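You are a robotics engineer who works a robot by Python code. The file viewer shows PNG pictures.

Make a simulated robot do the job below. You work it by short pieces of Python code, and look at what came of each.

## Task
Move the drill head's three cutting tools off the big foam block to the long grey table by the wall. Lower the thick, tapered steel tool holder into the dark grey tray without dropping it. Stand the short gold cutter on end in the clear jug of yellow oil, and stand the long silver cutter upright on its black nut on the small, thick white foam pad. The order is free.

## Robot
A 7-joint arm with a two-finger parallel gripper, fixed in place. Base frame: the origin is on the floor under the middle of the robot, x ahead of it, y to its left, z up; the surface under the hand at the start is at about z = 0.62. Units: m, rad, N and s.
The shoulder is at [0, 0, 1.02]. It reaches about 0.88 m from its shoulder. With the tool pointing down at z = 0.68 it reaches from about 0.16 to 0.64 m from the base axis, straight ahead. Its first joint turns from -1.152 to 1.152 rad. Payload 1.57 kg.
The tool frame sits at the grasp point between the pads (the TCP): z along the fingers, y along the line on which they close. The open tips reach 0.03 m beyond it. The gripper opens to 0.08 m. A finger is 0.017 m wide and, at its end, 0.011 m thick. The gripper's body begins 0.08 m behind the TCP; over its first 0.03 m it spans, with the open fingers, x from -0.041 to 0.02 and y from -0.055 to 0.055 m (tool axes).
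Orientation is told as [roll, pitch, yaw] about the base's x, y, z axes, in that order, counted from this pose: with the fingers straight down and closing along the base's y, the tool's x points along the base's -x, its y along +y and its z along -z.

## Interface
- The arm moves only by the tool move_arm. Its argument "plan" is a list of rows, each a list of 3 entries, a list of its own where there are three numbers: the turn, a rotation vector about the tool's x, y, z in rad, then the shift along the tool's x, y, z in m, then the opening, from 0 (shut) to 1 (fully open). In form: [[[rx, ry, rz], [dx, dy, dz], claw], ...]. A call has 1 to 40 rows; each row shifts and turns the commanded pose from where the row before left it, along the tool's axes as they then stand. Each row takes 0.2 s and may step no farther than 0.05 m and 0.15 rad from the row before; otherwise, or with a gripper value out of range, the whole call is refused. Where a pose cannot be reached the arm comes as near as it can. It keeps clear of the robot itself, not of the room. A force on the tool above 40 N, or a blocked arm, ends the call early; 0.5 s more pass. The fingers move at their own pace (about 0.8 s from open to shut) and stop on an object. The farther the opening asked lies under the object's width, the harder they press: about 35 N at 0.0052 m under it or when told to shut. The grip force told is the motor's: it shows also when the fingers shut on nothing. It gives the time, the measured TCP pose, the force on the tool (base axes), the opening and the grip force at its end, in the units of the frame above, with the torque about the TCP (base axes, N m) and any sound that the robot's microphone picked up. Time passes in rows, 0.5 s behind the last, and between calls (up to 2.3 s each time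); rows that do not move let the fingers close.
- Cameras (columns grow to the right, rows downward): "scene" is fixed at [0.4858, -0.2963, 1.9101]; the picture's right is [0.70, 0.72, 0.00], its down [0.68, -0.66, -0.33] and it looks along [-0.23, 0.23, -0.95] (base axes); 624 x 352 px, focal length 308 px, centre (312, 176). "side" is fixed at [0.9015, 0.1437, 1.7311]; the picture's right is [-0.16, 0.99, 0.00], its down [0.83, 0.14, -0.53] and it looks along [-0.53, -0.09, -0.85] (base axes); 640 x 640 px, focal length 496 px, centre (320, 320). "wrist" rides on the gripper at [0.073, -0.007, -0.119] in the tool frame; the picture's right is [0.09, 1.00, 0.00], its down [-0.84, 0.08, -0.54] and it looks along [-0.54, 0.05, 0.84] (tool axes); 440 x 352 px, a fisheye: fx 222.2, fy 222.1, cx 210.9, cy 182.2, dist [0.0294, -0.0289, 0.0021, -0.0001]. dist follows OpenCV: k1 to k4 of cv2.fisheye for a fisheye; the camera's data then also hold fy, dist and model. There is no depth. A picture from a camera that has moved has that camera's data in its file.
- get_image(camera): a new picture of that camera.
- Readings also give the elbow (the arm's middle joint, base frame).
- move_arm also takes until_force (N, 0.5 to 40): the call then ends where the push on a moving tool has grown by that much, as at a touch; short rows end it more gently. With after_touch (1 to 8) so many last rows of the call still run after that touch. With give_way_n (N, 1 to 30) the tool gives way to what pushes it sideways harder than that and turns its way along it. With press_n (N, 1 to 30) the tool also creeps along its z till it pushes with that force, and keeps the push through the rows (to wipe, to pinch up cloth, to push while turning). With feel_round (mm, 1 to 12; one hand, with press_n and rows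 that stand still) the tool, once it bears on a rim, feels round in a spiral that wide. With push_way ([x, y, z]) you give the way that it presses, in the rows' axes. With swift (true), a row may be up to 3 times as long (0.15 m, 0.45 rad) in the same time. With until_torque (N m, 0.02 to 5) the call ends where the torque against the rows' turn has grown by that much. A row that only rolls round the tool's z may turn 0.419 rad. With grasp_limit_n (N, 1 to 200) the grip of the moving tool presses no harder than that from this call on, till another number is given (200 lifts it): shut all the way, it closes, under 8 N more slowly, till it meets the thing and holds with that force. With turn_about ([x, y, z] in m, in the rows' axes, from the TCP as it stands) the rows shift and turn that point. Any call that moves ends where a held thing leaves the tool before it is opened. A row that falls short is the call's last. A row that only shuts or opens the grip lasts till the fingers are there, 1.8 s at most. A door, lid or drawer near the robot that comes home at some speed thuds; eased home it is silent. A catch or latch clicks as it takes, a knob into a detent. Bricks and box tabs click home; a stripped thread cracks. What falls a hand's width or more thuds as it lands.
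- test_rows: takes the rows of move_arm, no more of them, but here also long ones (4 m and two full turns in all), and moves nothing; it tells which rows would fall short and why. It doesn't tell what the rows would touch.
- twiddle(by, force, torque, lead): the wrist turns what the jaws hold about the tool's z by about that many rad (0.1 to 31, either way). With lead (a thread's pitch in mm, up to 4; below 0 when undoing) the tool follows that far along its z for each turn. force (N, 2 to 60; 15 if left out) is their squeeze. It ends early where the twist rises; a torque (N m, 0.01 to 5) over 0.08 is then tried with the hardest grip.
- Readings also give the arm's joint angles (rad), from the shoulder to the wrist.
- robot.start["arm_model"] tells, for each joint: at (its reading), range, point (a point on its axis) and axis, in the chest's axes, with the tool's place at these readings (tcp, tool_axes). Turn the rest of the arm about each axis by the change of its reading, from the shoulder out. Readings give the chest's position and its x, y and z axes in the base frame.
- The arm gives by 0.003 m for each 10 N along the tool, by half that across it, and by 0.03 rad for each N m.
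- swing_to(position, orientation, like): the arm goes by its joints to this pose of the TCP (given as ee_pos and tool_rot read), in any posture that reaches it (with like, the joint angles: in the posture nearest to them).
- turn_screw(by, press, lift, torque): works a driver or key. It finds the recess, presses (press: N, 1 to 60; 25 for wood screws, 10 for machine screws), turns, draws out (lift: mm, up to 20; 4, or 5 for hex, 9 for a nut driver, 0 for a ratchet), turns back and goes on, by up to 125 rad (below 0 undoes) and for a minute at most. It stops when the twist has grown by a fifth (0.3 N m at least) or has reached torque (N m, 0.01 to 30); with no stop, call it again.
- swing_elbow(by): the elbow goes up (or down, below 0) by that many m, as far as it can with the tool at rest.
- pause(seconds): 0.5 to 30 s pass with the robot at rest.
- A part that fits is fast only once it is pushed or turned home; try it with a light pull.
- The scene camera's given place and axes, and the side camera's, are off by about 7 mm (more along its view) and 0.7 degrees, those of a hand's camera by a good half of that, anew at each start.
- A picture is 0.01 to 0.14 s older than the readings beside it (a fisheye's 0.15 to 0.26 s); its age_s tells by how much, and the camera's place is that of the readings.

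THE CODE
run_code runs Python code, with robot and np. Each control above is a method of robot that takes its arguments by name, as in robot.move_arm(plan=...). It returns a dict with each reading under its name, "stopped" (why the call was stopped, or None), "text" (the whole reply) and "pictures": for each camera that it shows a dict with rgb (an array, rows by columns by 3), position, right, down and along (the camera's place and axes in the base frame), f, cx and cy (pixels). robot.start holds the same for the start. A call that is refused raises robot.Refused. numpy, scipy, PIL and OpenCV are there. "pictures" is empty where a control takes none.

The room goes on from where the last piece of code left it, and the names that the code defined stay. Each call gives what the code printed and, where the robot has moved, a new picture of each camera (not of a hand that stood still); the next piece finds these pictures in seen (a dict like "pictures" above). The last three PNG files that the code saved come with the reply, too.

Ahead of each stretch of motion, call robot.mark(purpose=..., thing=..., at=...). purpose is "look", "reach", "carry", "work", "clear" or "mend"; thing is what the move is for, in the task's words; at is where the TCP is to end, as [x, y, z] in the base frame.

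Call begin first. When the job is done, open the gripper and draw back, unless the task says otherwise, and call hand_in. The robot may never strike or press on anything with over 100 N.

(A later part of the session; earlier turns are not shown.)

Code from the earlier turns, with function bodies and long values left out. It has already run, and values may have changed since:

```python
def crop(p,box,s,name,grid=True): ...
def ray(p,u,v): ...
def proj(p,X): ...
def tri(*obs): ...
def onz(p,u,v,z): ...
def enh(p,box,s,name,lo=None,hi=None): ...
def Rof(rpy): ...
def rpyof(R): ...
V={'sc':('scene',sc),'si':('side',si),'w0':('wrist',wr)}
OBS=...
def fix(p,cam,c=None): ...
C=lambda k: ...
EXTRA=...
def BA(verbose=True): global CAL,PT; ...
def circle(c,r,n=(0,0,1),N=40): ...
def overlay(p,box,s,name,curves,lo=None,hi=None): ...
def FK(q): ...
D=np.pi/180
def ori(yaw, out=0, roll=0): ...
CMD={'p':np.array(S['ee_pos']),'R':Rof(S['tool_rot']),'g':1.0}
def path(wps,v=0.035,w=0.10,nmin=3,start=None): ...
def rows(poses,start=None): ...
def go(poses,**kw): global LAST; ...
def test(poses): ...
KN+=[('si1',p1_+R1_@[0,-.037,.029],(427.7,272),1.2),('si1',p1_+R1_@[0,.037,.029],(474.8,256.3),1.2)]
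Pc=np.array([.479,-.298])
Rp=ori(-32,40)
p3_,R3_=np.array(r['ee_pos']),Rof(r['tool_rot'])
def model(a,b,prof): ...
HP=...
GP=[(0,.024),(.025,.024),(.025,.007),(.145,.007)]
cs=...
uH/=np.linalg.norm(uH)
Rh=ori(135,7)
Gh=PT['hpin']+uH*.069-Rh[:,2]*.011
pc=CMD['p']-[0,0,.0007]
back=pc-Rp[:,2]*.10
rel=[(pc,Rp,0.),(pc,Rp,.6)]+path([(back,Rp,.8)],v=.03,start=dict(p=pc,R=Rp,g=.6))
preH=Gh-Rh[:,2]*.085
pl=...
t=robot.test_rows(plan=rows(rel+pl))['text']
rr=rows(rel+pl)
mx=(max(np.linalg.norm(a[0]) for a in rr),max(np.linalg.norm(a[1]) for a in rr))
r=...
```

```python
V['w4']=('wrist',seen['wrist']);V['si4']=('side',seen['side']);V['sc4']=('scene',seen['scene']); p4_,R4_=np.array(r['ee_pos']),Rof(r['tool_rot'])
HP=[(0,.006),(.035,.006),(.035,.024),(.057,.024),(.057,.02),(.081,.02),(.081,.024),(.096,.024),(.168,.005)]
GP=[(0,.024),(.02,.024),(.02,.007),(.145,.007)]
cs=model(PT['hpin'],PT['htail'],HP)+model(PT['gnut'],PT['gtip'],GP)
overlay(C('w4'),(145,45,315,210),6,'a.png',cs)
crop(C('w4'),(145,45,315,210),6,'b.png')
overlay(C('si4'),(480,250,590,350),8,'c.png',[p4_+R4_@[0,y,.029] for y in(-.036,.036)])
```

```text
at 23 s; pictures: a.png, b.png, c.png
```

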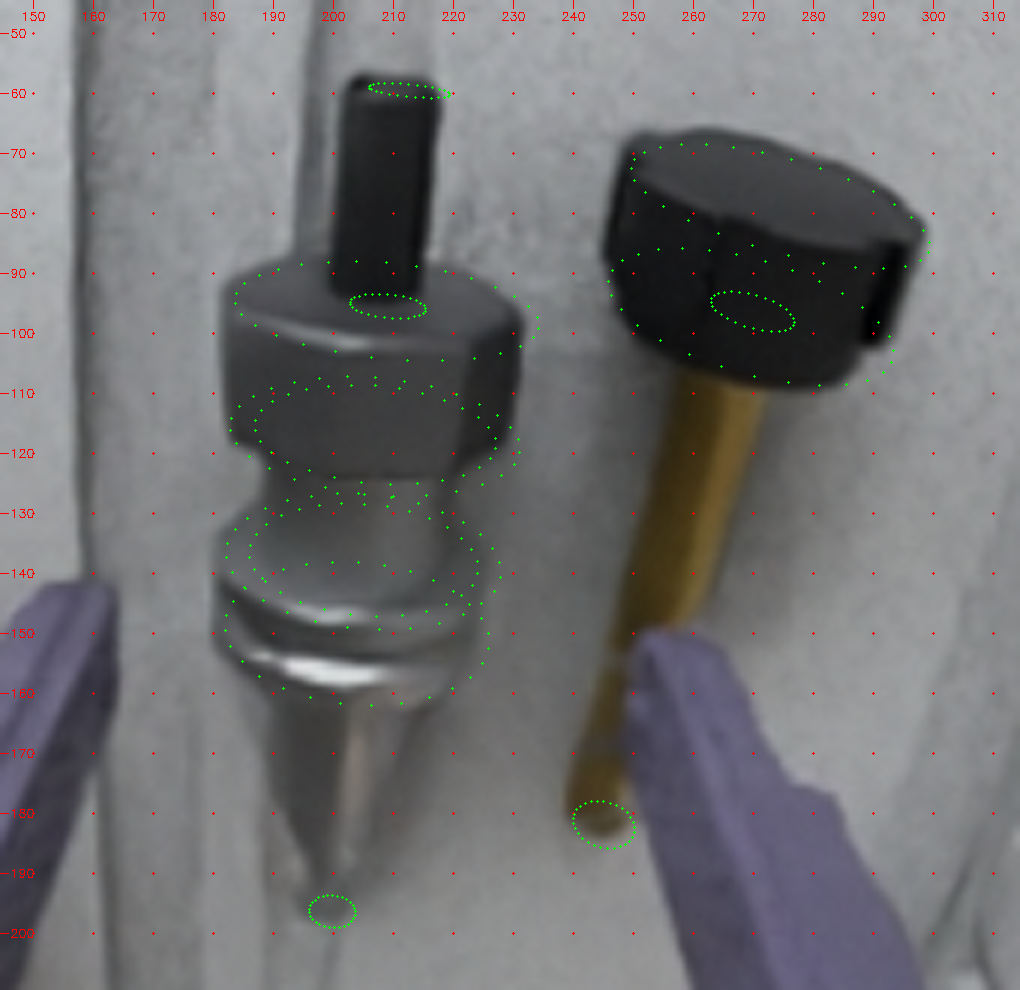

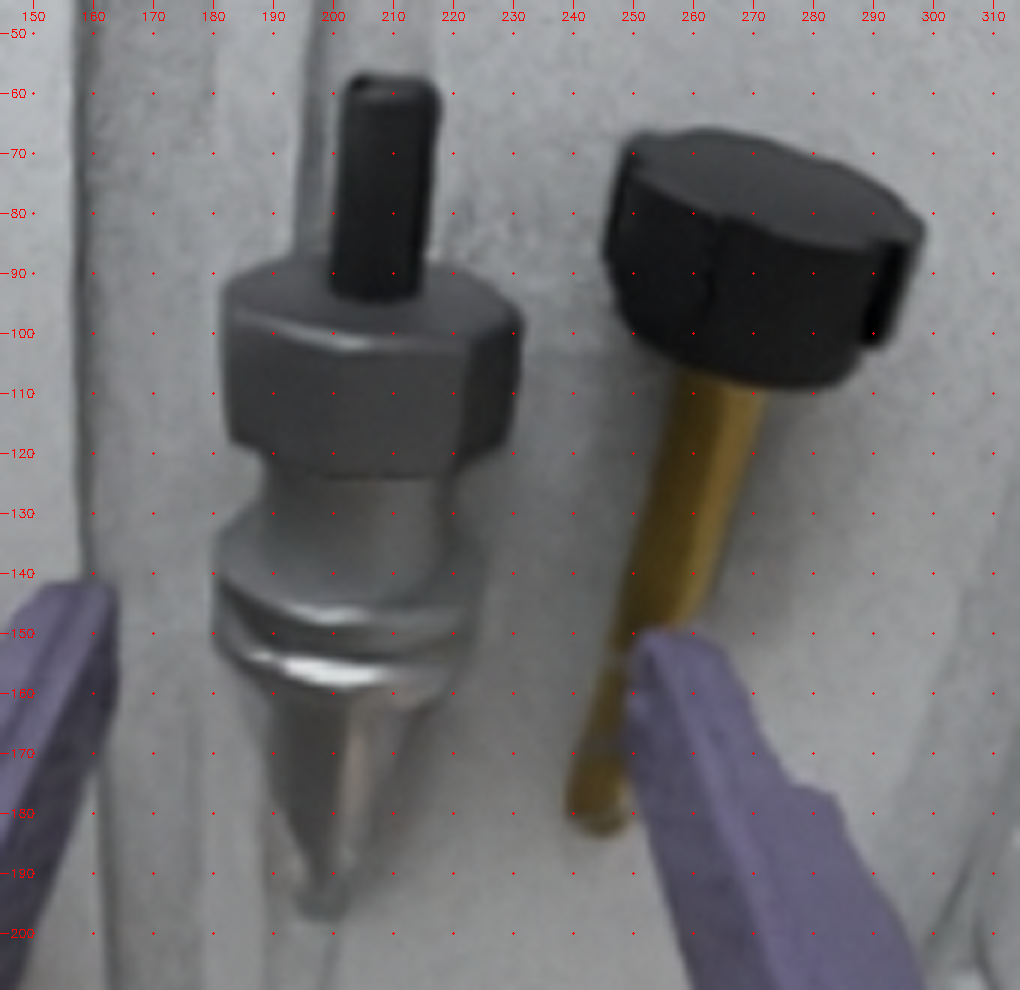

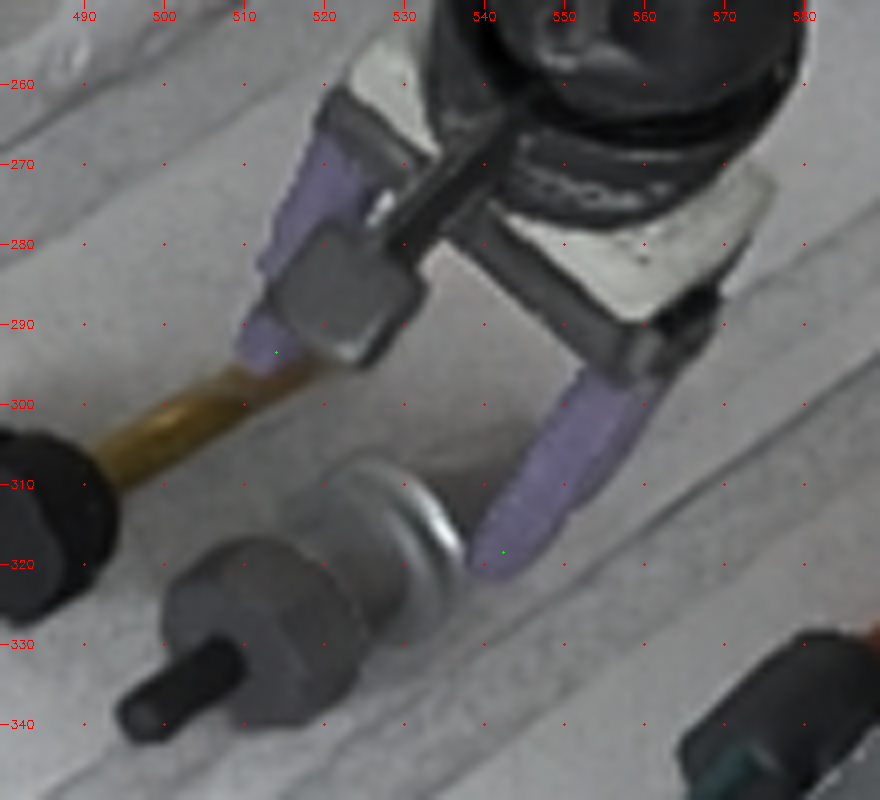

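```python
OBS['hpin']['w4']=(210,58.2);OBS['htail']['w4']=(198.5,195.5);OBS['gnut']['w4']=(273.5,76);OBS['gtip']['w4']=(244,180.5)
OBS['hface']={'w4':(207,93.8),'w1':(334,18.7),'si':(509.3,330.7)}
KN+=[('si4',p4_+R4_@[0,-.036,.029],(541.5,319.5),1.2),('si4',p4_+R4_@[0,.036,.029],(512.5,294),1.2),
     ('si3',p3_+R3_@[0,-.015,.029],(115.5,324.3),1.2),('si3',p3_+R3_@[0,.015,.029],(125.3,333.7),1.2),('si4',p3_+[0,0,.04],(116.8,304.8),1.2)]
EXTRA.append(lambda P:np.array([(P['hface'][2]-.0235-P['p1'][2]-.1487)/.003]))
BA()
uH=(PT['htail']-PT['hpin']);uH/=np.linalg.norm(uH);print(uH,np.arctan2(uH[1],uH[0])/D)
HP=[(0,.024),(.022,.024),(.022,.0155),(.046,.0155),(.046,.0235),(.06,.0235)]
overlay(C('w4'),(165,70,245,170),10,'a.png',model(PT['hface'],PT['hface']+uH,HP))
for lean in(0,3,6):
  for xy in([.626,-.081],[.639,-.073],[.65,-.065]):
    print(lean,xy,robot.test_rows(plan=rows([(np.array([.55,0,.98]),ori(60,lean),0.),(np.r_[xy,.655],ori(40,lean),0.)]))['text'])
```

```text
[[ 0.0025  0.0005 -0.0066 -0.0018  0.0084  0.002 ]
 [-0.0002  0.0017  0.0018 -0.0048 -0.0051  0.0021]
 [ 0.0018  0.0025 -0.0014 -0.0008  0.008   0.0004]]
stop [0.4686 0.2823 1.1428] {'sc': [0.3, 0.6], 'si': [0.4, -0.5], 'w1': [-0.2, -0.2]}
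snut [0.4685 0.282  0.8546] {'sc': [0.5, -0.3], 'si': [0.1, 0.2], 'w0': [0.7, 0.5], 'w1': [-0.3, -1.1]}
gtip [0.205  0.4753 0.8345] {'sc': [-0.2, 0.2], 'si': [-0.2, 0.2], 'w0': [-0.3, 0.2], 'w4': [-0.1, 0.4]}
gnut [0.307  0.3737 0.8558] {'sc': [0.3, 0.2], 'si': [0.1, -0.1], 'w0': [-0.1, -0.1], 'w4': [0.0, 0.0]}
hpin [0.3549 0.4098 0.8552] {'sc': [0.2, -0.2], 'si': [0.2, 0.3], 'w0': [0.0, 0.0], 'w1': [-0.0, 0.0], 'w4': [0.2, -0.0]}
htail [0.2352 0.5278 0.8528] {'sc': [-0.5, -0.6], 'si': [0.2, -0.1], 'w1': [-1.1, -0.2], 'w4': [-0.0, 0.3]}
p1 [ 0.3209 -0.3123  0.6863] {'si': [0.3, -0.5], 'sc': [0.6, 0.9], 'w0': [-0.1, -0.2]}
p2 [ 0.456  -0.4564  0.6863] {'si': [0.1, -0.3], 'sc': [0.6, 0.2], 'w0': [-0.3, -0.1]}
p3 [ 0.5075 -0.1367  0.6869] {'si': [0.2, 0.2], 'sc': [-0.3, 0.5], 'w0': [0.2, -0.3]}
p4 [ 0.6416 -0.283   0.6868] {'si': [0.4, 0.1], 'sc': [-0.5, 0.5]}
t1 [ 0.5836 -0.1885  0.6479] {'si': [0.3, 0.2], 'sc': [-0.3, -0.8], 'w0': [-1.0, 0.7]}
t2 [ 0.5182 -0.0037  0.6477] {'si': [-0.7, 0.1], 'sc': [-0.4, -0.7], 'w0': [0.8, 0.4]}
t3 [0.8005 0.0962 0.6478] {'si': [-0.2, 0.0], 'sc': [0.0, 0.2], 'w0': [0.5, -0.2]}
t4 [ 0.8667 -0.0875  0.6485] {'si': [0.0, 0.1], 'sc': [0.1, 0.3], 'w0': [0.1, -0.7]}
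tab1 [ 0.0631 -0.3053  0.6181] {'si': [-0.9, 0.0], 'sc': [0.6, -1.3]}
f1 [0.3858 0.1114 0.8791] {'si': [-0.3, 0.1], 'w0': [0.4, -0.0]}
f2 [0.3829 0.1135 0.6248] {'si': [-0.5, 0.2], 'sc': [-0.2, -0.0], 'w0': [0.7, -0.0]}
f3 [-0.0574  0.5582  0.8793] {'si': [0.0, 0.1], 'sc': [-0.2, -0.0]}
b2 [0.1802 0.0423 0.0557] {'si': [-0.1, -0.1], 'w0': [0.5, 0.1], 'sc': [-0.3, 0.4]}
hface [0.3308 0.4334 0.8577] {'w4': [0.0, 0.1], 'w1': [-0.1, 0.2], 'si': [-0.2, -0.0]}
si [ 1.4 -0.9]
si [-1.2 -1. ]
sc [-0.5 -1.3]
w0 [1.3 1. ]
w0 [-1.2 -0.7]
si1 [0.1 1. ]
si1 [-2.4  1.8]
si4 [ 0.3 -1.2]
si4 [ 1.1 -0.7]
si3 [0.4 0.6]
si3 [0.3 0.3]
si4 [0.3 0. ]
[-0.71182094  0.70222455 -0.01384327] 135.3888307142276
0 [0.626, -0.081] every row is in reach
0 [0.639, -0.073] every row is in reach
0 [0.65, -0.065] would fall short: row 2 (row 2: the arm is stretched; short by 0.01 m and 0.017 rad; no clear posture reaches the last pose from here; it does with the tool turned by [-0.017, -0.262, 0.0] rad about the base axes)
3 [0.626, -0.081] every row is in reach
3 [0.639, -0.073] every row is in reach
3 [0.65, -0.065] every row is in reach
6 [0.626, -0.081] every row is in reach
6 [0.639, -0.073] every row is in reach
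6 [0.65, -0.065] every row is in reach
at 23 s; pictures: scene, wrist, side, a.png
```

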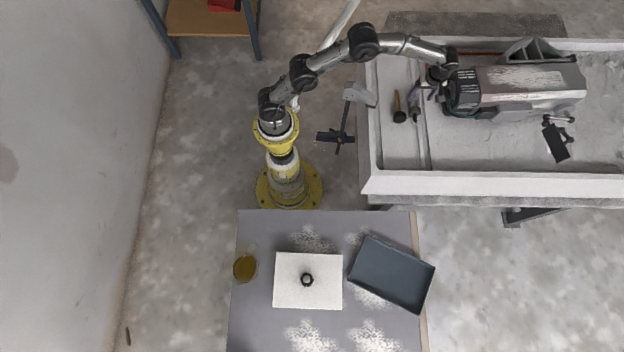

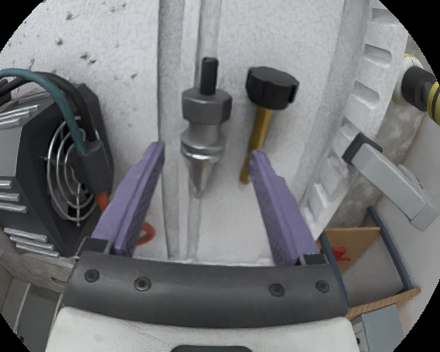

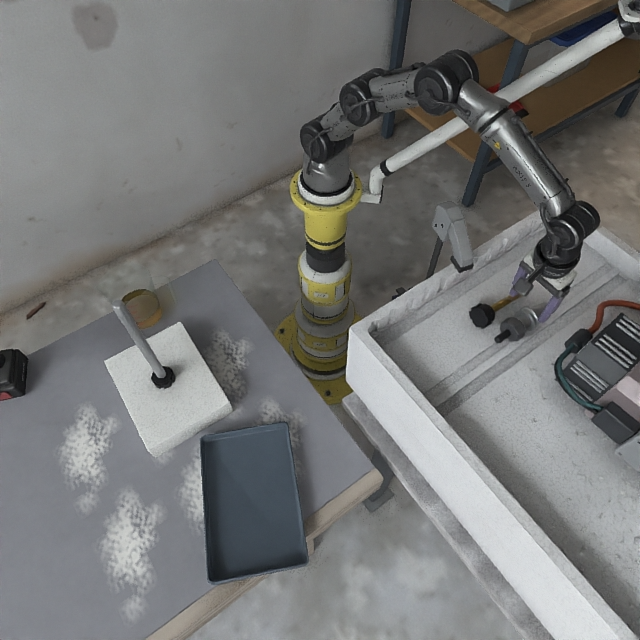

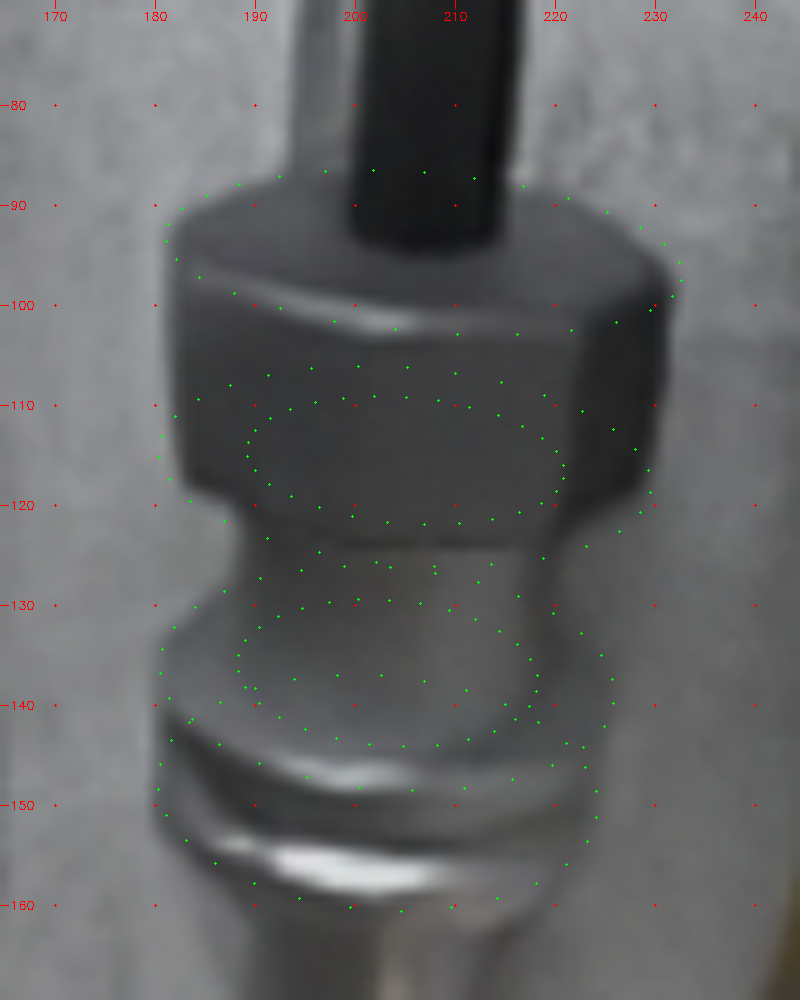

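```python
Rh=ori(135.3,2); N=PT['hface']+uH*.033; Gh=N-Rh[:,2]*.0115; print(Gh)
robot.mark(purpose="reach",thing="thick, tapered steel tool holder",at=Gh.tolist())
r=go(path([(Gh+[0,0,.04],Rh,.78),(Gh,Rh,.74)],v=.02),until_force=6)
V['w5']=('wrist',r['pictures']['wrist']) if 'wrist' in r['pictures'] else ('wrist',robot.get_image(camera='wrist')['pictures']['wrist'])
p5_,R5_=np.array(r['ee_pos']),Rof(r['tool_rot'])
overlay(C('w5'),(130,80,290,250),6,'a.png',model(PT['hface'],PT['hface']+uH,HP)+[p5_+R5_@[x,y,z] for x in(-.0085,.0085) for y in(-r['grip_width']/2,r['grip_width']/2) for z in np.arange(-.01,.031,.002)])
```

```text
[0.30761223 0.45628763 0.86876178]
t: 26.8
ee_pos: [0.3085, 0.4561, 0.8709]
tool_rot: [0.0, -0.032, 2.359]
wrist_force: [0.0, -0.8, 0.3]
ft_torque: [0.01, 0.02, -0.01]
grip_width: 0.0599
gripper_force: 0.1
joint angles: [-0.963, 0.733, 0.265, 1.182, 0.04, 0.956, -1.417]
elbow: [0.1667, 0.2406, 1.2315]
joints allow a turn about the tool's z of: [4.363, -1.571]
chest position: [0.0006, 0.0002, 1.0201]
chest axes: [[1.0, 0.0, 0.0], [0.0, 1.0, 0.0], [0.0, 0.0, 1.0]]
err [ 0.0009 -0.0002  0.0021] [-0.002 -0.002 -0.002]
at 27 s; pictures: scene, wrist, side, a.png
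```

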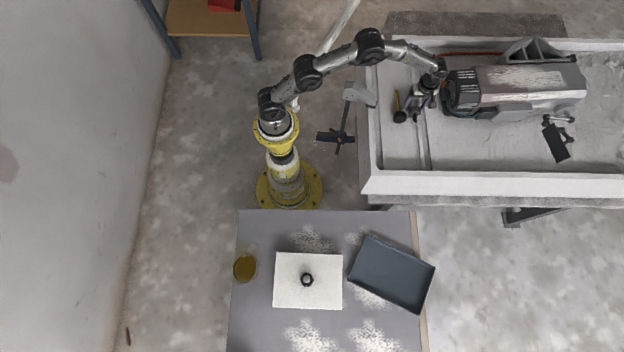

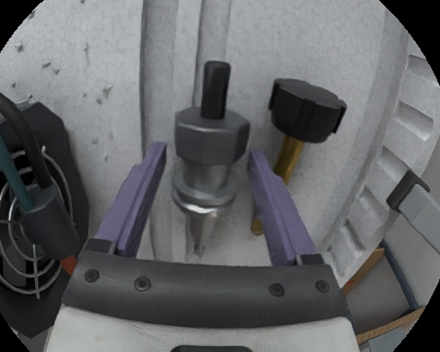

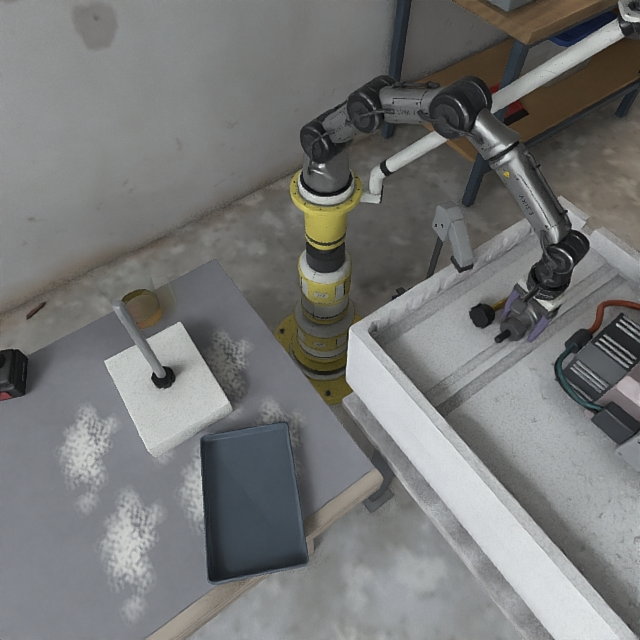

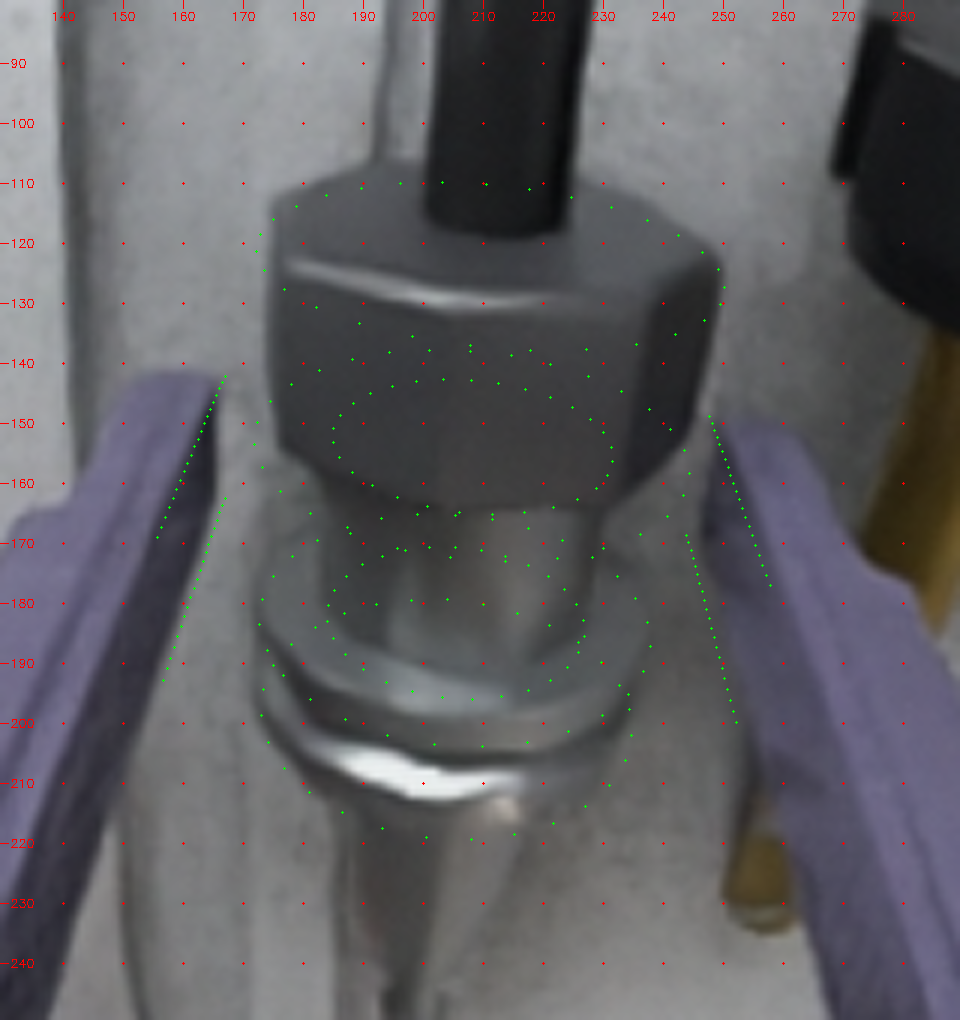

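```python
gi=robot.get_image(camera='wrist'); print(gi['text']); print(gi['pictures']['wrist']['position'],V['w5'][1]['position'])
V['w5']=('wrist',gi['pictures']['wrist'])
if 'ee_pos' in gi: p5_,R5_=np.array(gi['ee_pos']),Rof(gi['tool_rot'])
overlay(C('w5'),(150,50,360,270),5,'a.png',model(PT['hface'],PT['hface']+uH,HP)+model(PT['gnut'],PT['gtip'],GP)+[circle(PT['hpin'],.007,uH),circle(PT['htail'],.005,uH)])
```

```text
taken
[0.3687 0.4057 0.9858] [0.3687 0.4057 0.9858]
at 27 s; pictures: a.png
```

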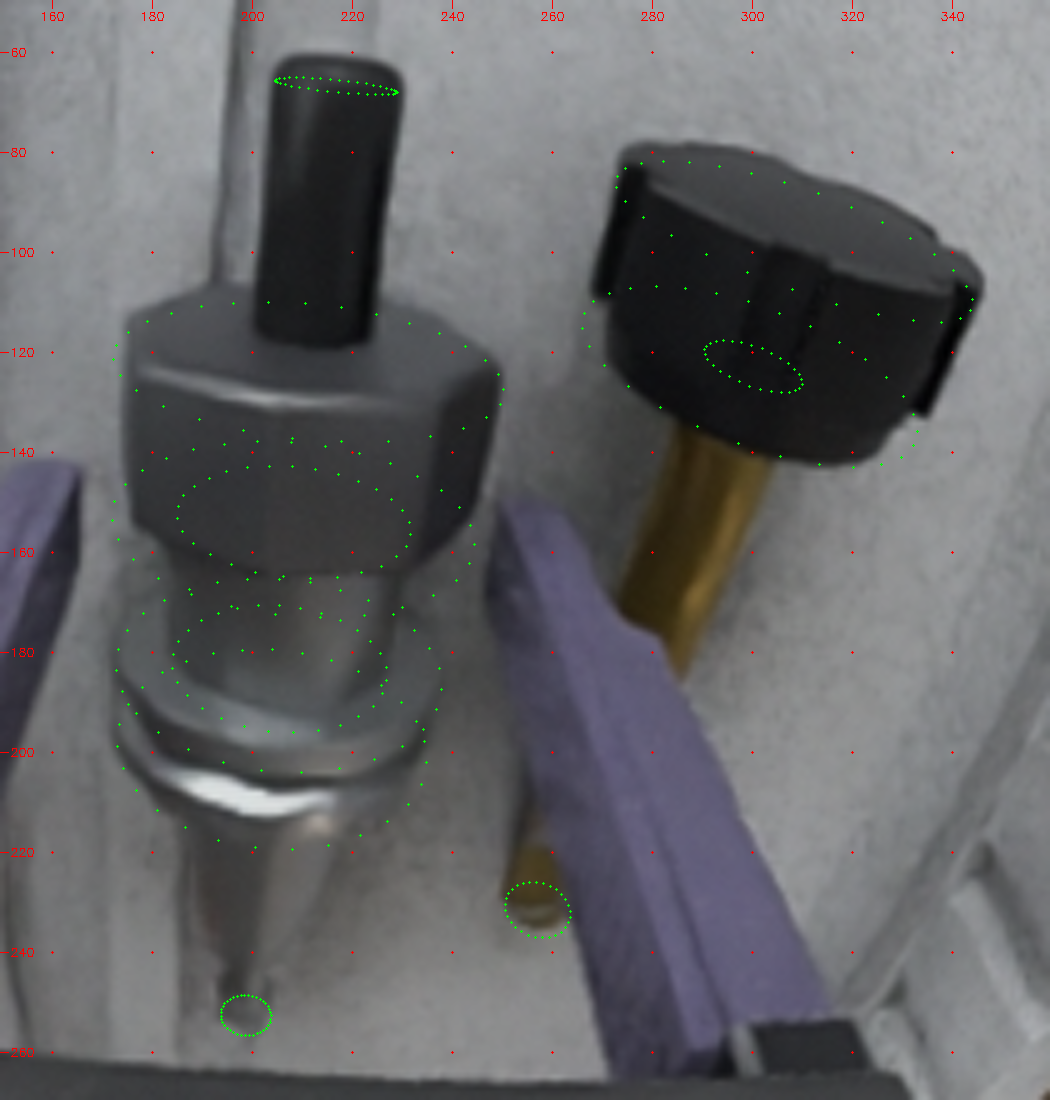

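```python
OBS['hpin']['w5']=(217.5,63.5);OBS['htail']['w5']=(198.8,251);OBS['gnut']['w5']=(310,93);OBS['gtip']['w5']=(256.5,230.5);OBS['hface']['w5']=(212.3,118.3)
BA(False)
for n in('hpin','hface','htail','gnut','gtip','p1'): print(n,PT[n].round(4),{k:(proj(C(k),PT[n])-uv).round(1).tolist() for k,uv in OBS[n].items()})
N=PT['hface']+uH*.0325; print('neck in tool',R5_.T@(N-p5_))
Gh2=N-Rh[:,2]*.0115; print(Gh2-Gh)
assert np.linalg.norm(Gh2-Gh)<.005
Gh=Gh2
r=go([(Gh,Rh,.66),(Gh,Rh,0.)])
```

```text
[[ 0.0033  0.0005 -0.0076 -0.0014  0.0072  0.0031]
 [-0.0006  0.0019  0.0016 -0.0045 -0.0048  0.0027]
 [ 0.0015  0.0042 -0.0012  0.0031  0.0077  0.0006]]
hpin [0.3552 0.4095 0.8557] {'sc': [0.3, -0.2], 'si': [0.1, 0.2], 'w0': [0.0, 0.2], 'w1': [-0.3, 0.2], 'w4': [0.6, -1.2], 'w5': [-0.2, 0.8]}
hface [0.331  0.4332 0.8573] {'w4': [0.4, -1.1], 'w1': [-0.5, 0.2], 'si': [-0.4, 0.1], 'w5': [-0.3, 1.0]}
htail [0.2342 0.5293 0.8509] {'sc': [-0.6, -0.6], 'si': [0.4, 0.0], 'w1': [-1.2, -0.5], 'w4': [0.0, -0.2], 'w5': [-0.1, 0.4]}
gnut [0.3073 0.3735 0.8564] {'sc': [0.4, 0.2], 'si': [-0.0, -0.2], 'w0': [-0.1, 0.1], 'w4': [0.4, -1.0], 'w5': [-0.2, 0.7]}
gtip [0.2042 0.4764 0.8329] {'sc': [-0.2, 0.2], 'si': [-0.0, 0.3], 'w0': [-0.6, 0.1], 'w4': [-0.2, 0.1], 'w5': [0.2, 0.3]}
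p1 [ 0.3199 -0.313   0.6855] {'si': [0.2, -0.5], 'sc': [0.6, 0.9], 'w0': [-0.0, -0.1]}
neck in tool [5.40290759e-05 4.79825985e-04 1.40740431e-02]
[ 0.00055371 -0.00053074 -0.00043735]
t: 27.8
ee_pos: [0.3093, 0.4557, 0.8684]
tool_rot: [0.0, -0.032, 2.359]
wrist_force: [-0.3, 0.5, 0.2]
ft_torque: [0.0, 0.0, 0.0]
grip_width: 0.0335
gripper_force: 35.2
joint angles: [-0.962, 0.733, 0.267, 1.182, 0.04, 0.955, -1.421]
elbow: [0.1692, 0.2426, 1.2323]
joints allow a turn about the tool's z of: [4.363, -1.571]
chest position: [0.0006, 0.0002, 1.0201]
chest axes: [[1.0, 0.0, 0.0], [0.0, 1.0, 0.0], [0.0, 0.0, 1.0]]
err [ 0.0011 -0.0001  0.0001] [-0.002 -0.002 -0.002]
at 28 s; pictures: scene, wrist, side
```

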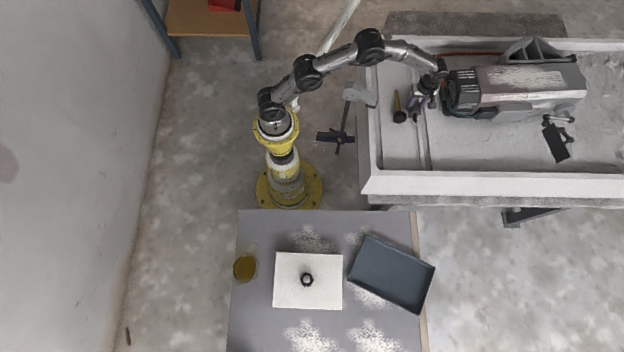

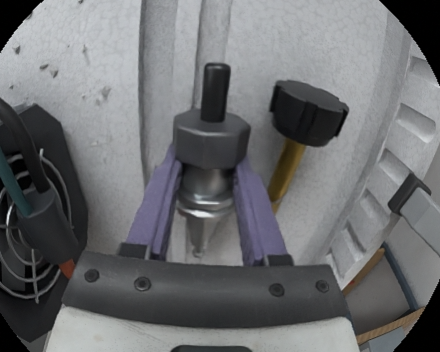

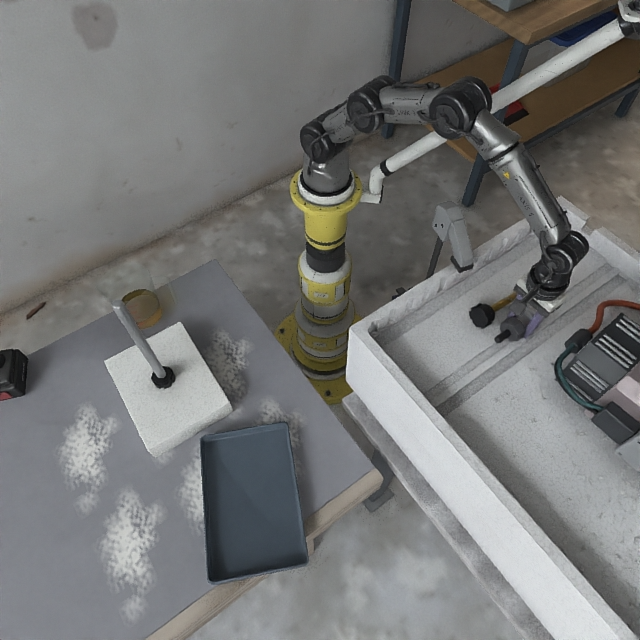

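```python
Tc=np.array([.645,-.067]); Rt=ori(40,2.5)
pl=path([(Gh+[0,0,.06],Rh,0),([.355,.385,.975],ori(122,2),0),([.46,.20,.97],ori(88,2),0),([.56,.04,.91],ori(58,2),0),(np.r_[Tc,.745]+[-.008,.006,0],Rt,0),(np.r_[Tc,.683],Rt,0)],v=.03)
t=robot.test_rows(plan=rows(pl+[(np.r_[Tc,.648],Rt,0.)]))['text'];print(len(pl),t)
if 'every row is in reach' in t:
    robot.mark(purpose="carry",thing="thick, tapered steel tool holder",at=[.645,-.067,.657])
    r=go(pl)
```

```text
31 every row is in reach
t: 34.5
ee_pos: [0.6469, -0.0644, 0.6829]
tool_rot: [-0.002, -0.04, 0.701]
wrist_force: [-0.3, 1.4, -7.0]
ft_torque: [-0.03, 0.03, -0.02]
grip_width: 0.0335
gripper_force: 35.3
joint angles: [0.112, 1.51, 0.051, 0.457, 0.033, 1.096, -0.826]
elbow: [0.3677, -0.0406, 1.006]
joints allow a turn about the tool's z of: [3.84, -2.094]
chest position: [0.0007, 0.0002, 1.0201]
chest axes: [[1.0, 0.0, -0.0001], [0.0, 1.0, 0.0], [0.0001, 0.0, 1.0]]
err [ 0.0019  0.0026 -0.0001] [-0.004  0.001  0.003]
at 34 s; pictures: scene, wrist, side
```

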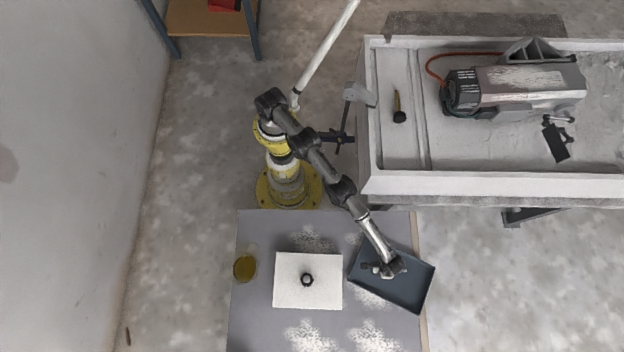

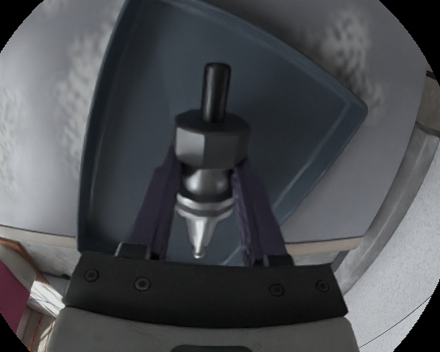

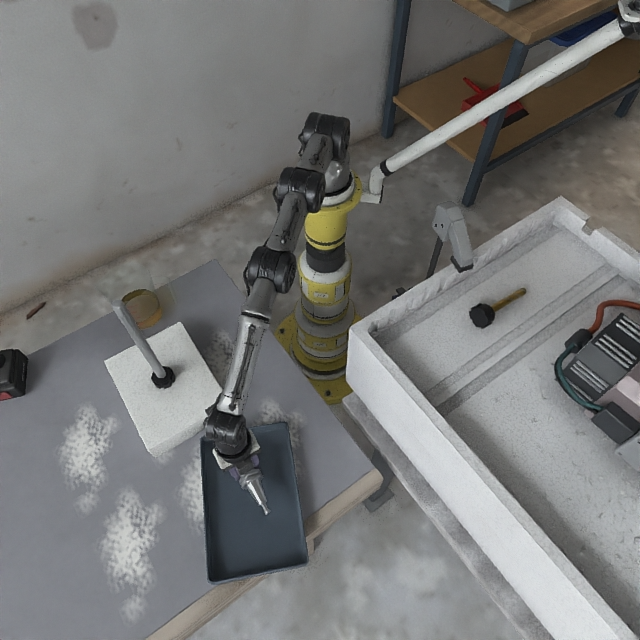

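```python
V['w6']=('wrist',seen['wrist']);V['si6']=('side',seen['side']);V['sc6']=('scene',seen['scene'])
pl=[(np.r_[Tc,z],Rt,0.) for z in np.arange(.680,.643,-.003)]
r=go(pl,until_force=6)
```

```text
t: 36.6
ee_pos: [0.645, -0.0672, 0.6648]
tool_rot: [0.0, -0.04, 0.701]
wrist_force: [0.0, -0.1, -6.1]
ft_torque: [-0.03, 0.02, 0.0]
grip_width: 0.0335
gripper_force: 35.4
joint angles: [0.113, 1.564, 0.037, 0.419, 0.035, 1.094, -0.829]
elbow: [0.3645, -0.0426, 0.9861]
joints allow a turn about the tool's z of: [3.84, -2.094]
chest position: [0.0007, 0.0002, 1.0201]
chest axes: [[1.0, 0.0, -0.0001], [0.0, 1.0, 0.0], [0.0001, 0.0, 1.0]]
stopped in row 8: the force on the tool changed by as much as was asked; the commanded pose now lies on the row's line, as far along as the tool got
err [ 0.     -0.0002  0.0208] [-0.002  0.003  0.003]
at 37 s; pictures: scene, wrist, side
```

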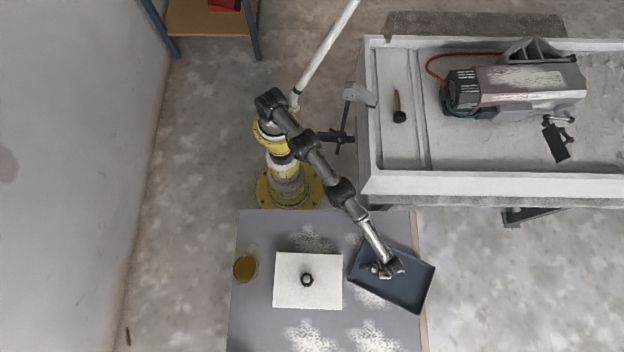

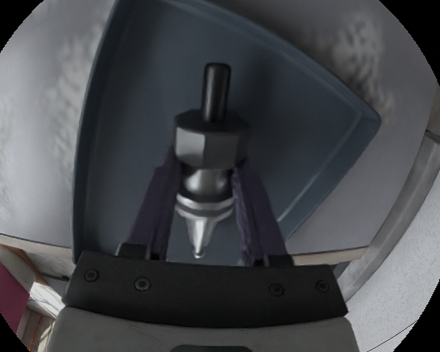

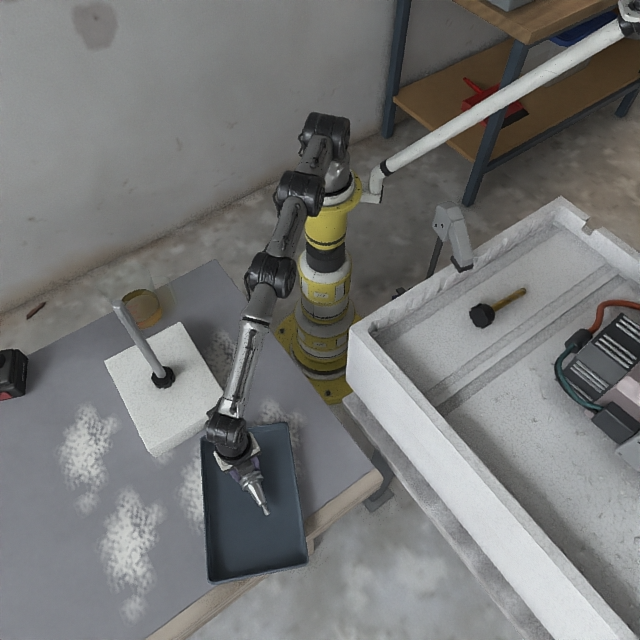

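```python
CMD.update(p=np.r_[Tc,r['ee_pos'][2]],R=Rt)
print('clamp',tri((C('w4'),360,132),(C('w5'),409,171)),tri((C('w4'),342,159),(C('w5'),387,203)))
aG=PT['gtip']-PT['gnut'];LG=np.linalg.norm(aG);aG/=LG
Pg=PT['gtip']-aG*.032; Rg=ori(135,0); print(LG,aG,Pg)
preG=np.r_[Pg[:2],.895]
pc=CMD['p']-[0,0,.001]; up=pc+[-.008,.006,.07]
rel=[(pc,Rt,0.),(pc,Rt,.72)]+path([(up,Rt,.72)],v=.03,start=dict(p=pc,R=Rt,g=.72))
pl=path([([.56,.04,.90],ori(58,2),.65),([.44,.20,.975],ori(88,1),.55),([.28,.40,.97],ori(127,0),.42),(preG+[0,0,.025],Rg,.4),(preG,Rg,.4)],v=.04,w=.125,start=dict(p=up,R=Rt,g=.72))
t=robot.test_rows(plan=rows(rel+pl+[(preG-[0,0,.04],Rg,.4)]))['text'];print(len(rel),len(pl),t)
rr=rows(rel+pl);mx=(max(np.linalg.norm(a[0]) for a in rr),max(np.linalg.norm(a[1]) for a in rr));print(mx)
if 'every row is in reach' in t and mx[0]<.15 and mx[1]<.05:
    robot.mark(purpose="clear",thing="thick, tapered steel tool holder",at=up.tolist())
    r=go(rel)
    if not r['stopped']:
        robot.mark(purpose="reach",thing="short gold cutter",at=[Pg[0],Pg[1],.86])
        r=go(pl)
```

```text
clamp (array([0.2113, 0.3239, 0.8762]), [array([-0. ,  0.1]), array([ 0. , -0.1])]) (array([0.1943, 0.3545, 0.8782]), [array([ 0.6, -1.1]), array([-0.7,  1.4])])
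0.14757890988163325 [-0.69875042  0.69745503 -0.15907336] [0.22655647 0.45409355 0.83801105]
7 23 every row is in reach
(np.float64(0.11381469251383067), np.float64(0.04580990143235652))
t: 38.6
ee_pos: [0.6379, -0.0614, 0.7355]
tool_rot: [-0.001, -0.043, 0.698]
wrist_force: [0.2, -0.5, -0.2]
ft_torque: [0.01, -0.01, 0.04]
grip_width: 0.0573
gripper_force: 0.0
joint angles: [0.106, 1.295, 0.134, 0.634, 0.035, 1.051, -0.822]
elbow: [0.3628, -0.04, 1.0684]
joints allow a turn about the tool's z of: [3.84, -2.094]
chest position: [0.0006, 0.0002, 1.0201]
chest axes: [[1.0, 0.0, 0.0], [0.0, 1.0, 0.0], [0.0, 0.0, 1.0]]
err [ 0.0009 -0.0004  0.0017] [-0.001 -0.    -0.   ]
t: 43.6
ee_pos: [0.2268, 0.456, 0.8967]
tool_rot: [0.002, 0.002, 2.352]
wrist_force: [-0.4, 0.4, 0.0]
ft_torque: [0.0, 0.0, 0.0]
grip_width: 0.0311
gripper_force: 0.0
joint angles: [-1.11, 0.548, 0.365, 1.299, -0.005, 0.934, -1.241]
elbow: [0.1155, 0.234, 1.2685]
joints allow a turn about the tool's z of: [4.189, -1.745]
chest position: [0.0006, 0.0002, 1.0201]
chest axes: [[1.0, 0.0, 0.0], [0.0, 1.0, 0.0], [0.0, 0.0, 1.0]]
err [0.0002 0.0019 0.0017] [-0.003  0.    -0.004]
at 44 s; pictures: scene, wrist, side
```

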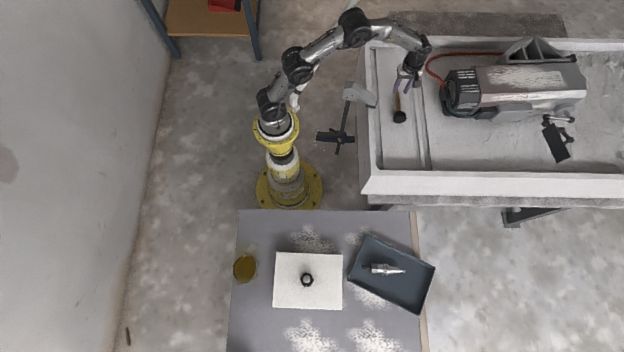

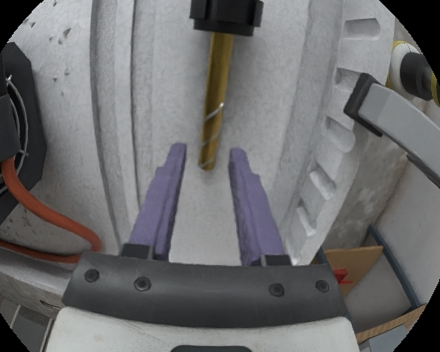

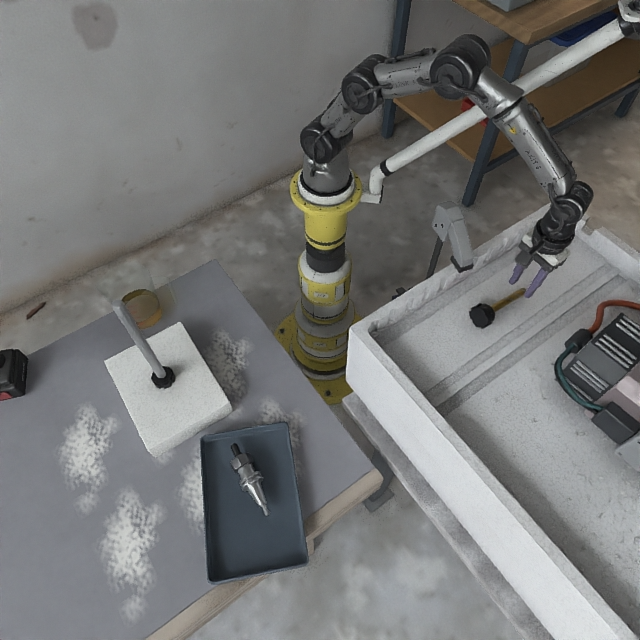

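```python
V['w7']=('wrist',seen['wrist']);V['si7']=('side',seen['side']);V['sc7']=('scene',seen['scene']); p7_,R7_=np.array(r['ee_pos']),Rof(r['tool_rot'])
GP=[(0,.024),(.02,.022),(.02,.007),(.07,.007),(.1155,.007),(.1475,.007)]
overlay(C('w7'),(160,0,280,190),6,'a.png',model(PT['gnut'],PT['gtip'],GP))
```

```text
at 44 s; pictures: a.png
```

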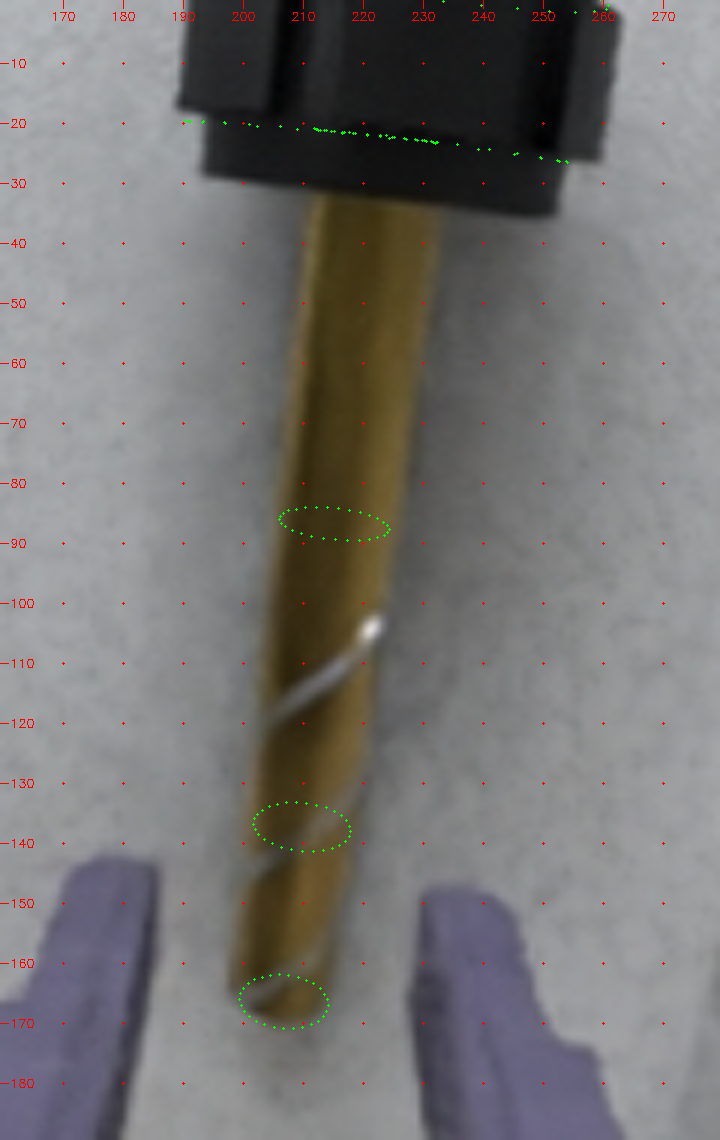

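```python
pl=[(np.r_[Pg[:2],z],Rg,.4) for z in list(np.arange(.890,.868,-.005))+list(np.arange(.867,.852,-.0025))]
r=go(pl,until_force=3)
CMD.update(p=np.r_[Pg[:2],r['ee_pos'][2] if r['stopped'] else CMD['p'][2]],R=Rg)
zt=CMD['p'][2]
if zt<.866:
    Gg=CMD['p']+[0,0,.0006]
    r=go([(Gg,Rg,.4),(Gg,Rg,0.)],grasp_limit_n=5)
```

```text
t: 47.4
ee_pos: [0.2284, 0.4539, 0.8553]
tool_rot: [0.001, 0.002, 2.351]
wrist_force: [-0.3, -0.4, -0.3]
ft_torque: [-0.02, 0.02, 0.01]
grip_width: 0.0311
gripper_force: 0.0
joint angles: [-1.105, 0.59, 0.41, 1.307, -0.005, 0.838, -1.244]
elbow: [0.1232, 0.2433, 1.2482]
joints allow a turn about the tool's z of: [4.189, -1.745]
chest position: [0.0006, 0.0002, 1.0201]
chest axes: [[1.0, 0.0, 0.0], [0.0, 1.0, 0.0], [0.0, 0.0, 1.0]]
stopped in row 12: the force on the tool changed by as much as was asked; the commanded pose now lies on the row's line, as far along as the tool got
err [ 0.0018 -0.0002  0.0033] [-0.002 -0.001 -0.005]
t: 49.5
ee_pos: [0.2274, 0.4537, 0.8548]
tool_rot: [0.001, 0.0, 2.351]
wrist_force: [-0.8, 0.1, 1.4]
ft_torque: [0.01, 0.02, 0.02]
grip_width: 0.016
gripper_force: 3.5
joint angles: [-1.107, 0.588, 0.41, 1.309, -0.003, 0.836, -1.244]
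elbow: [0.1232, 0.2432, 1.2516]
joints allow a turn about the tool's z of: [4.189, -1.745]
chest position: [0.0006, 0.0002, 1.0201]
chest axes: [[1.0, 0.0, 0.0], [0.0, 1.0, 0.0], [0.0, 0.0, 1.0]]
err [ 0.0008 -0.0004 -0.0011] [-0.001  0.001 -0.005]
at 50 s; pictures: scene, wrist, side
```

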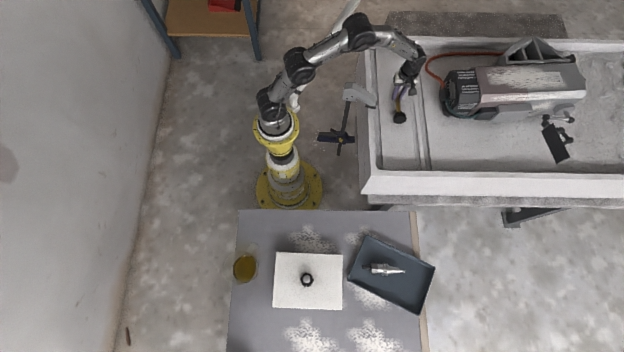

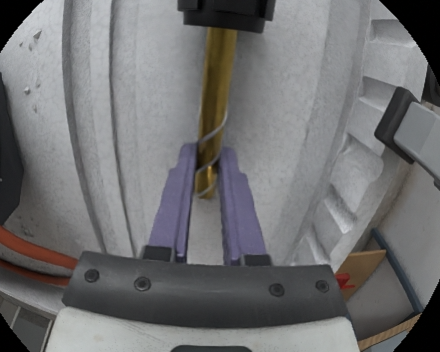

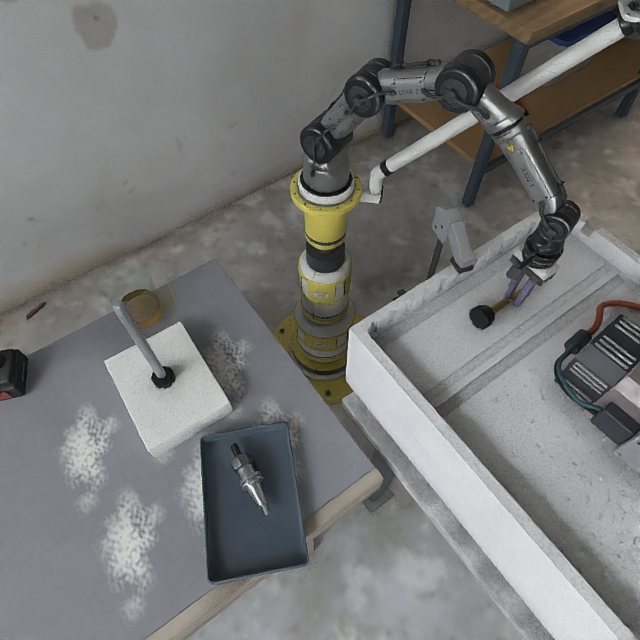

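```python
V['w8']=('wrist',seen['wrist']); p8_,R8_=np.array(r['ee_pos']),Rof(r['tool_rot'])
uG=np.array([-1,1,0])/2**.5; ez=np.array([0,0,1.])
def arc(b,s=.1155): b=b*D; return uG*(s*np.cos(b)-.024*np.sin(b))+ez*(s*np.sin(b)+.024*np.cos(b))
bs=[-7.5,-5,-1,4,10,16,22,28,34,39,43,45]
pl=[(Gg+arc(b)-arc(-8.5)-ez*.003*min(1,(b+8.5)/8.5),Rg,0.) for b in bs]
robot.mark(purpose="carry",thing="short gold cutter",at=pl[-1][0].tolist())
r=go(pl)
```

```text
t: 52.3
ee_pos: [0.2655, 0.4162, 0.9441]
tool_rot: [0.0, 0.0, 2.353]
wrist_force: [-0.9, 0.5, 1.4]
ft_torque: [-0.03, 0.05, -0.02]
grip_width: 0.016
gripper_force: 3.9
joint angles: [-1.004, 0.454, 0.34, 1.337, 0.0, 1.011, -1.347]
elbow: [0.1249, 0.1977, 1.2943]
joints allow a turn about the tool's z of: [4.363, -1.571]
chest position: [0.0006, 0.0002, 1.0201]
chest axes: [[1.0, 0.0, 0.0], [0.0, 1.0, 0.0], [0.0, 0.0, 1.0]]
err [ 0.0014 -0.0004 -0.0008] [ 0.     0.    -0.003]
at 53 s; pictures: scene, wrist, side
```

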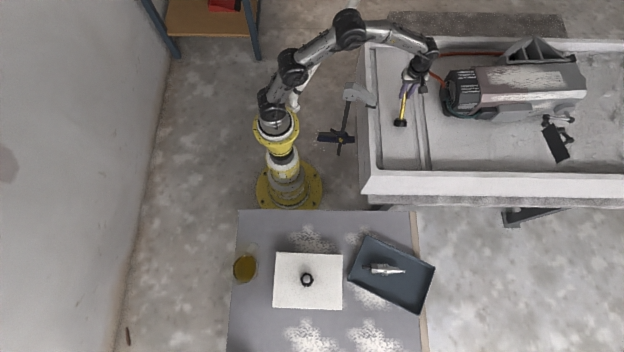

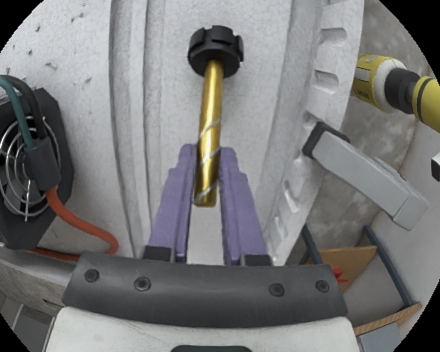

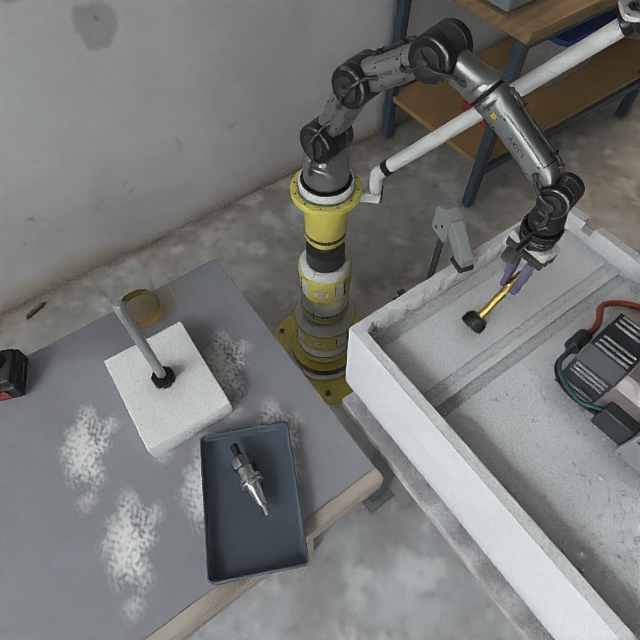

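```python
V['w9']=('wrist',seen['wrist']);V['si9']=('side',seen['side']);V['sc9']=('scene',seen['scene']); p9_,R9_=np.array(r['ee_pos']),Rof(r['tool_rot'])
GP=[(0,.024),(.019,.024),(.025,.021),(.025,.0078),(.1475,.0078)]
def inhand(p,R,th,zc,s=.1155,y=0):
    a=np.array([np.sin(th*D),0,np.cos(th*D)]); c=np.array([0,y,zc])
    return p+R@(c+a*s),p+R@(c-a*(.1475-s))
def fing(p,R,w): return [p+R@[x,y,z] for x in(-.0085,.0085) for y in(-w/2,w/2) for z in np.arange(-.01,.031,.002)]
cs=model(*inhand(p9_,R9_,45,.018),GP)
overlay(C('w9'),(160,10,280,220),5,'a.png',cs)
overlay(C('si9'),(450,240,560,345),9,'b.png',cs)
overlay(C('sc9'),(375,65,445,140),12,'c.png',cs)
```

```text
at 53 s; pictures: a.png, b.png, c.png
```

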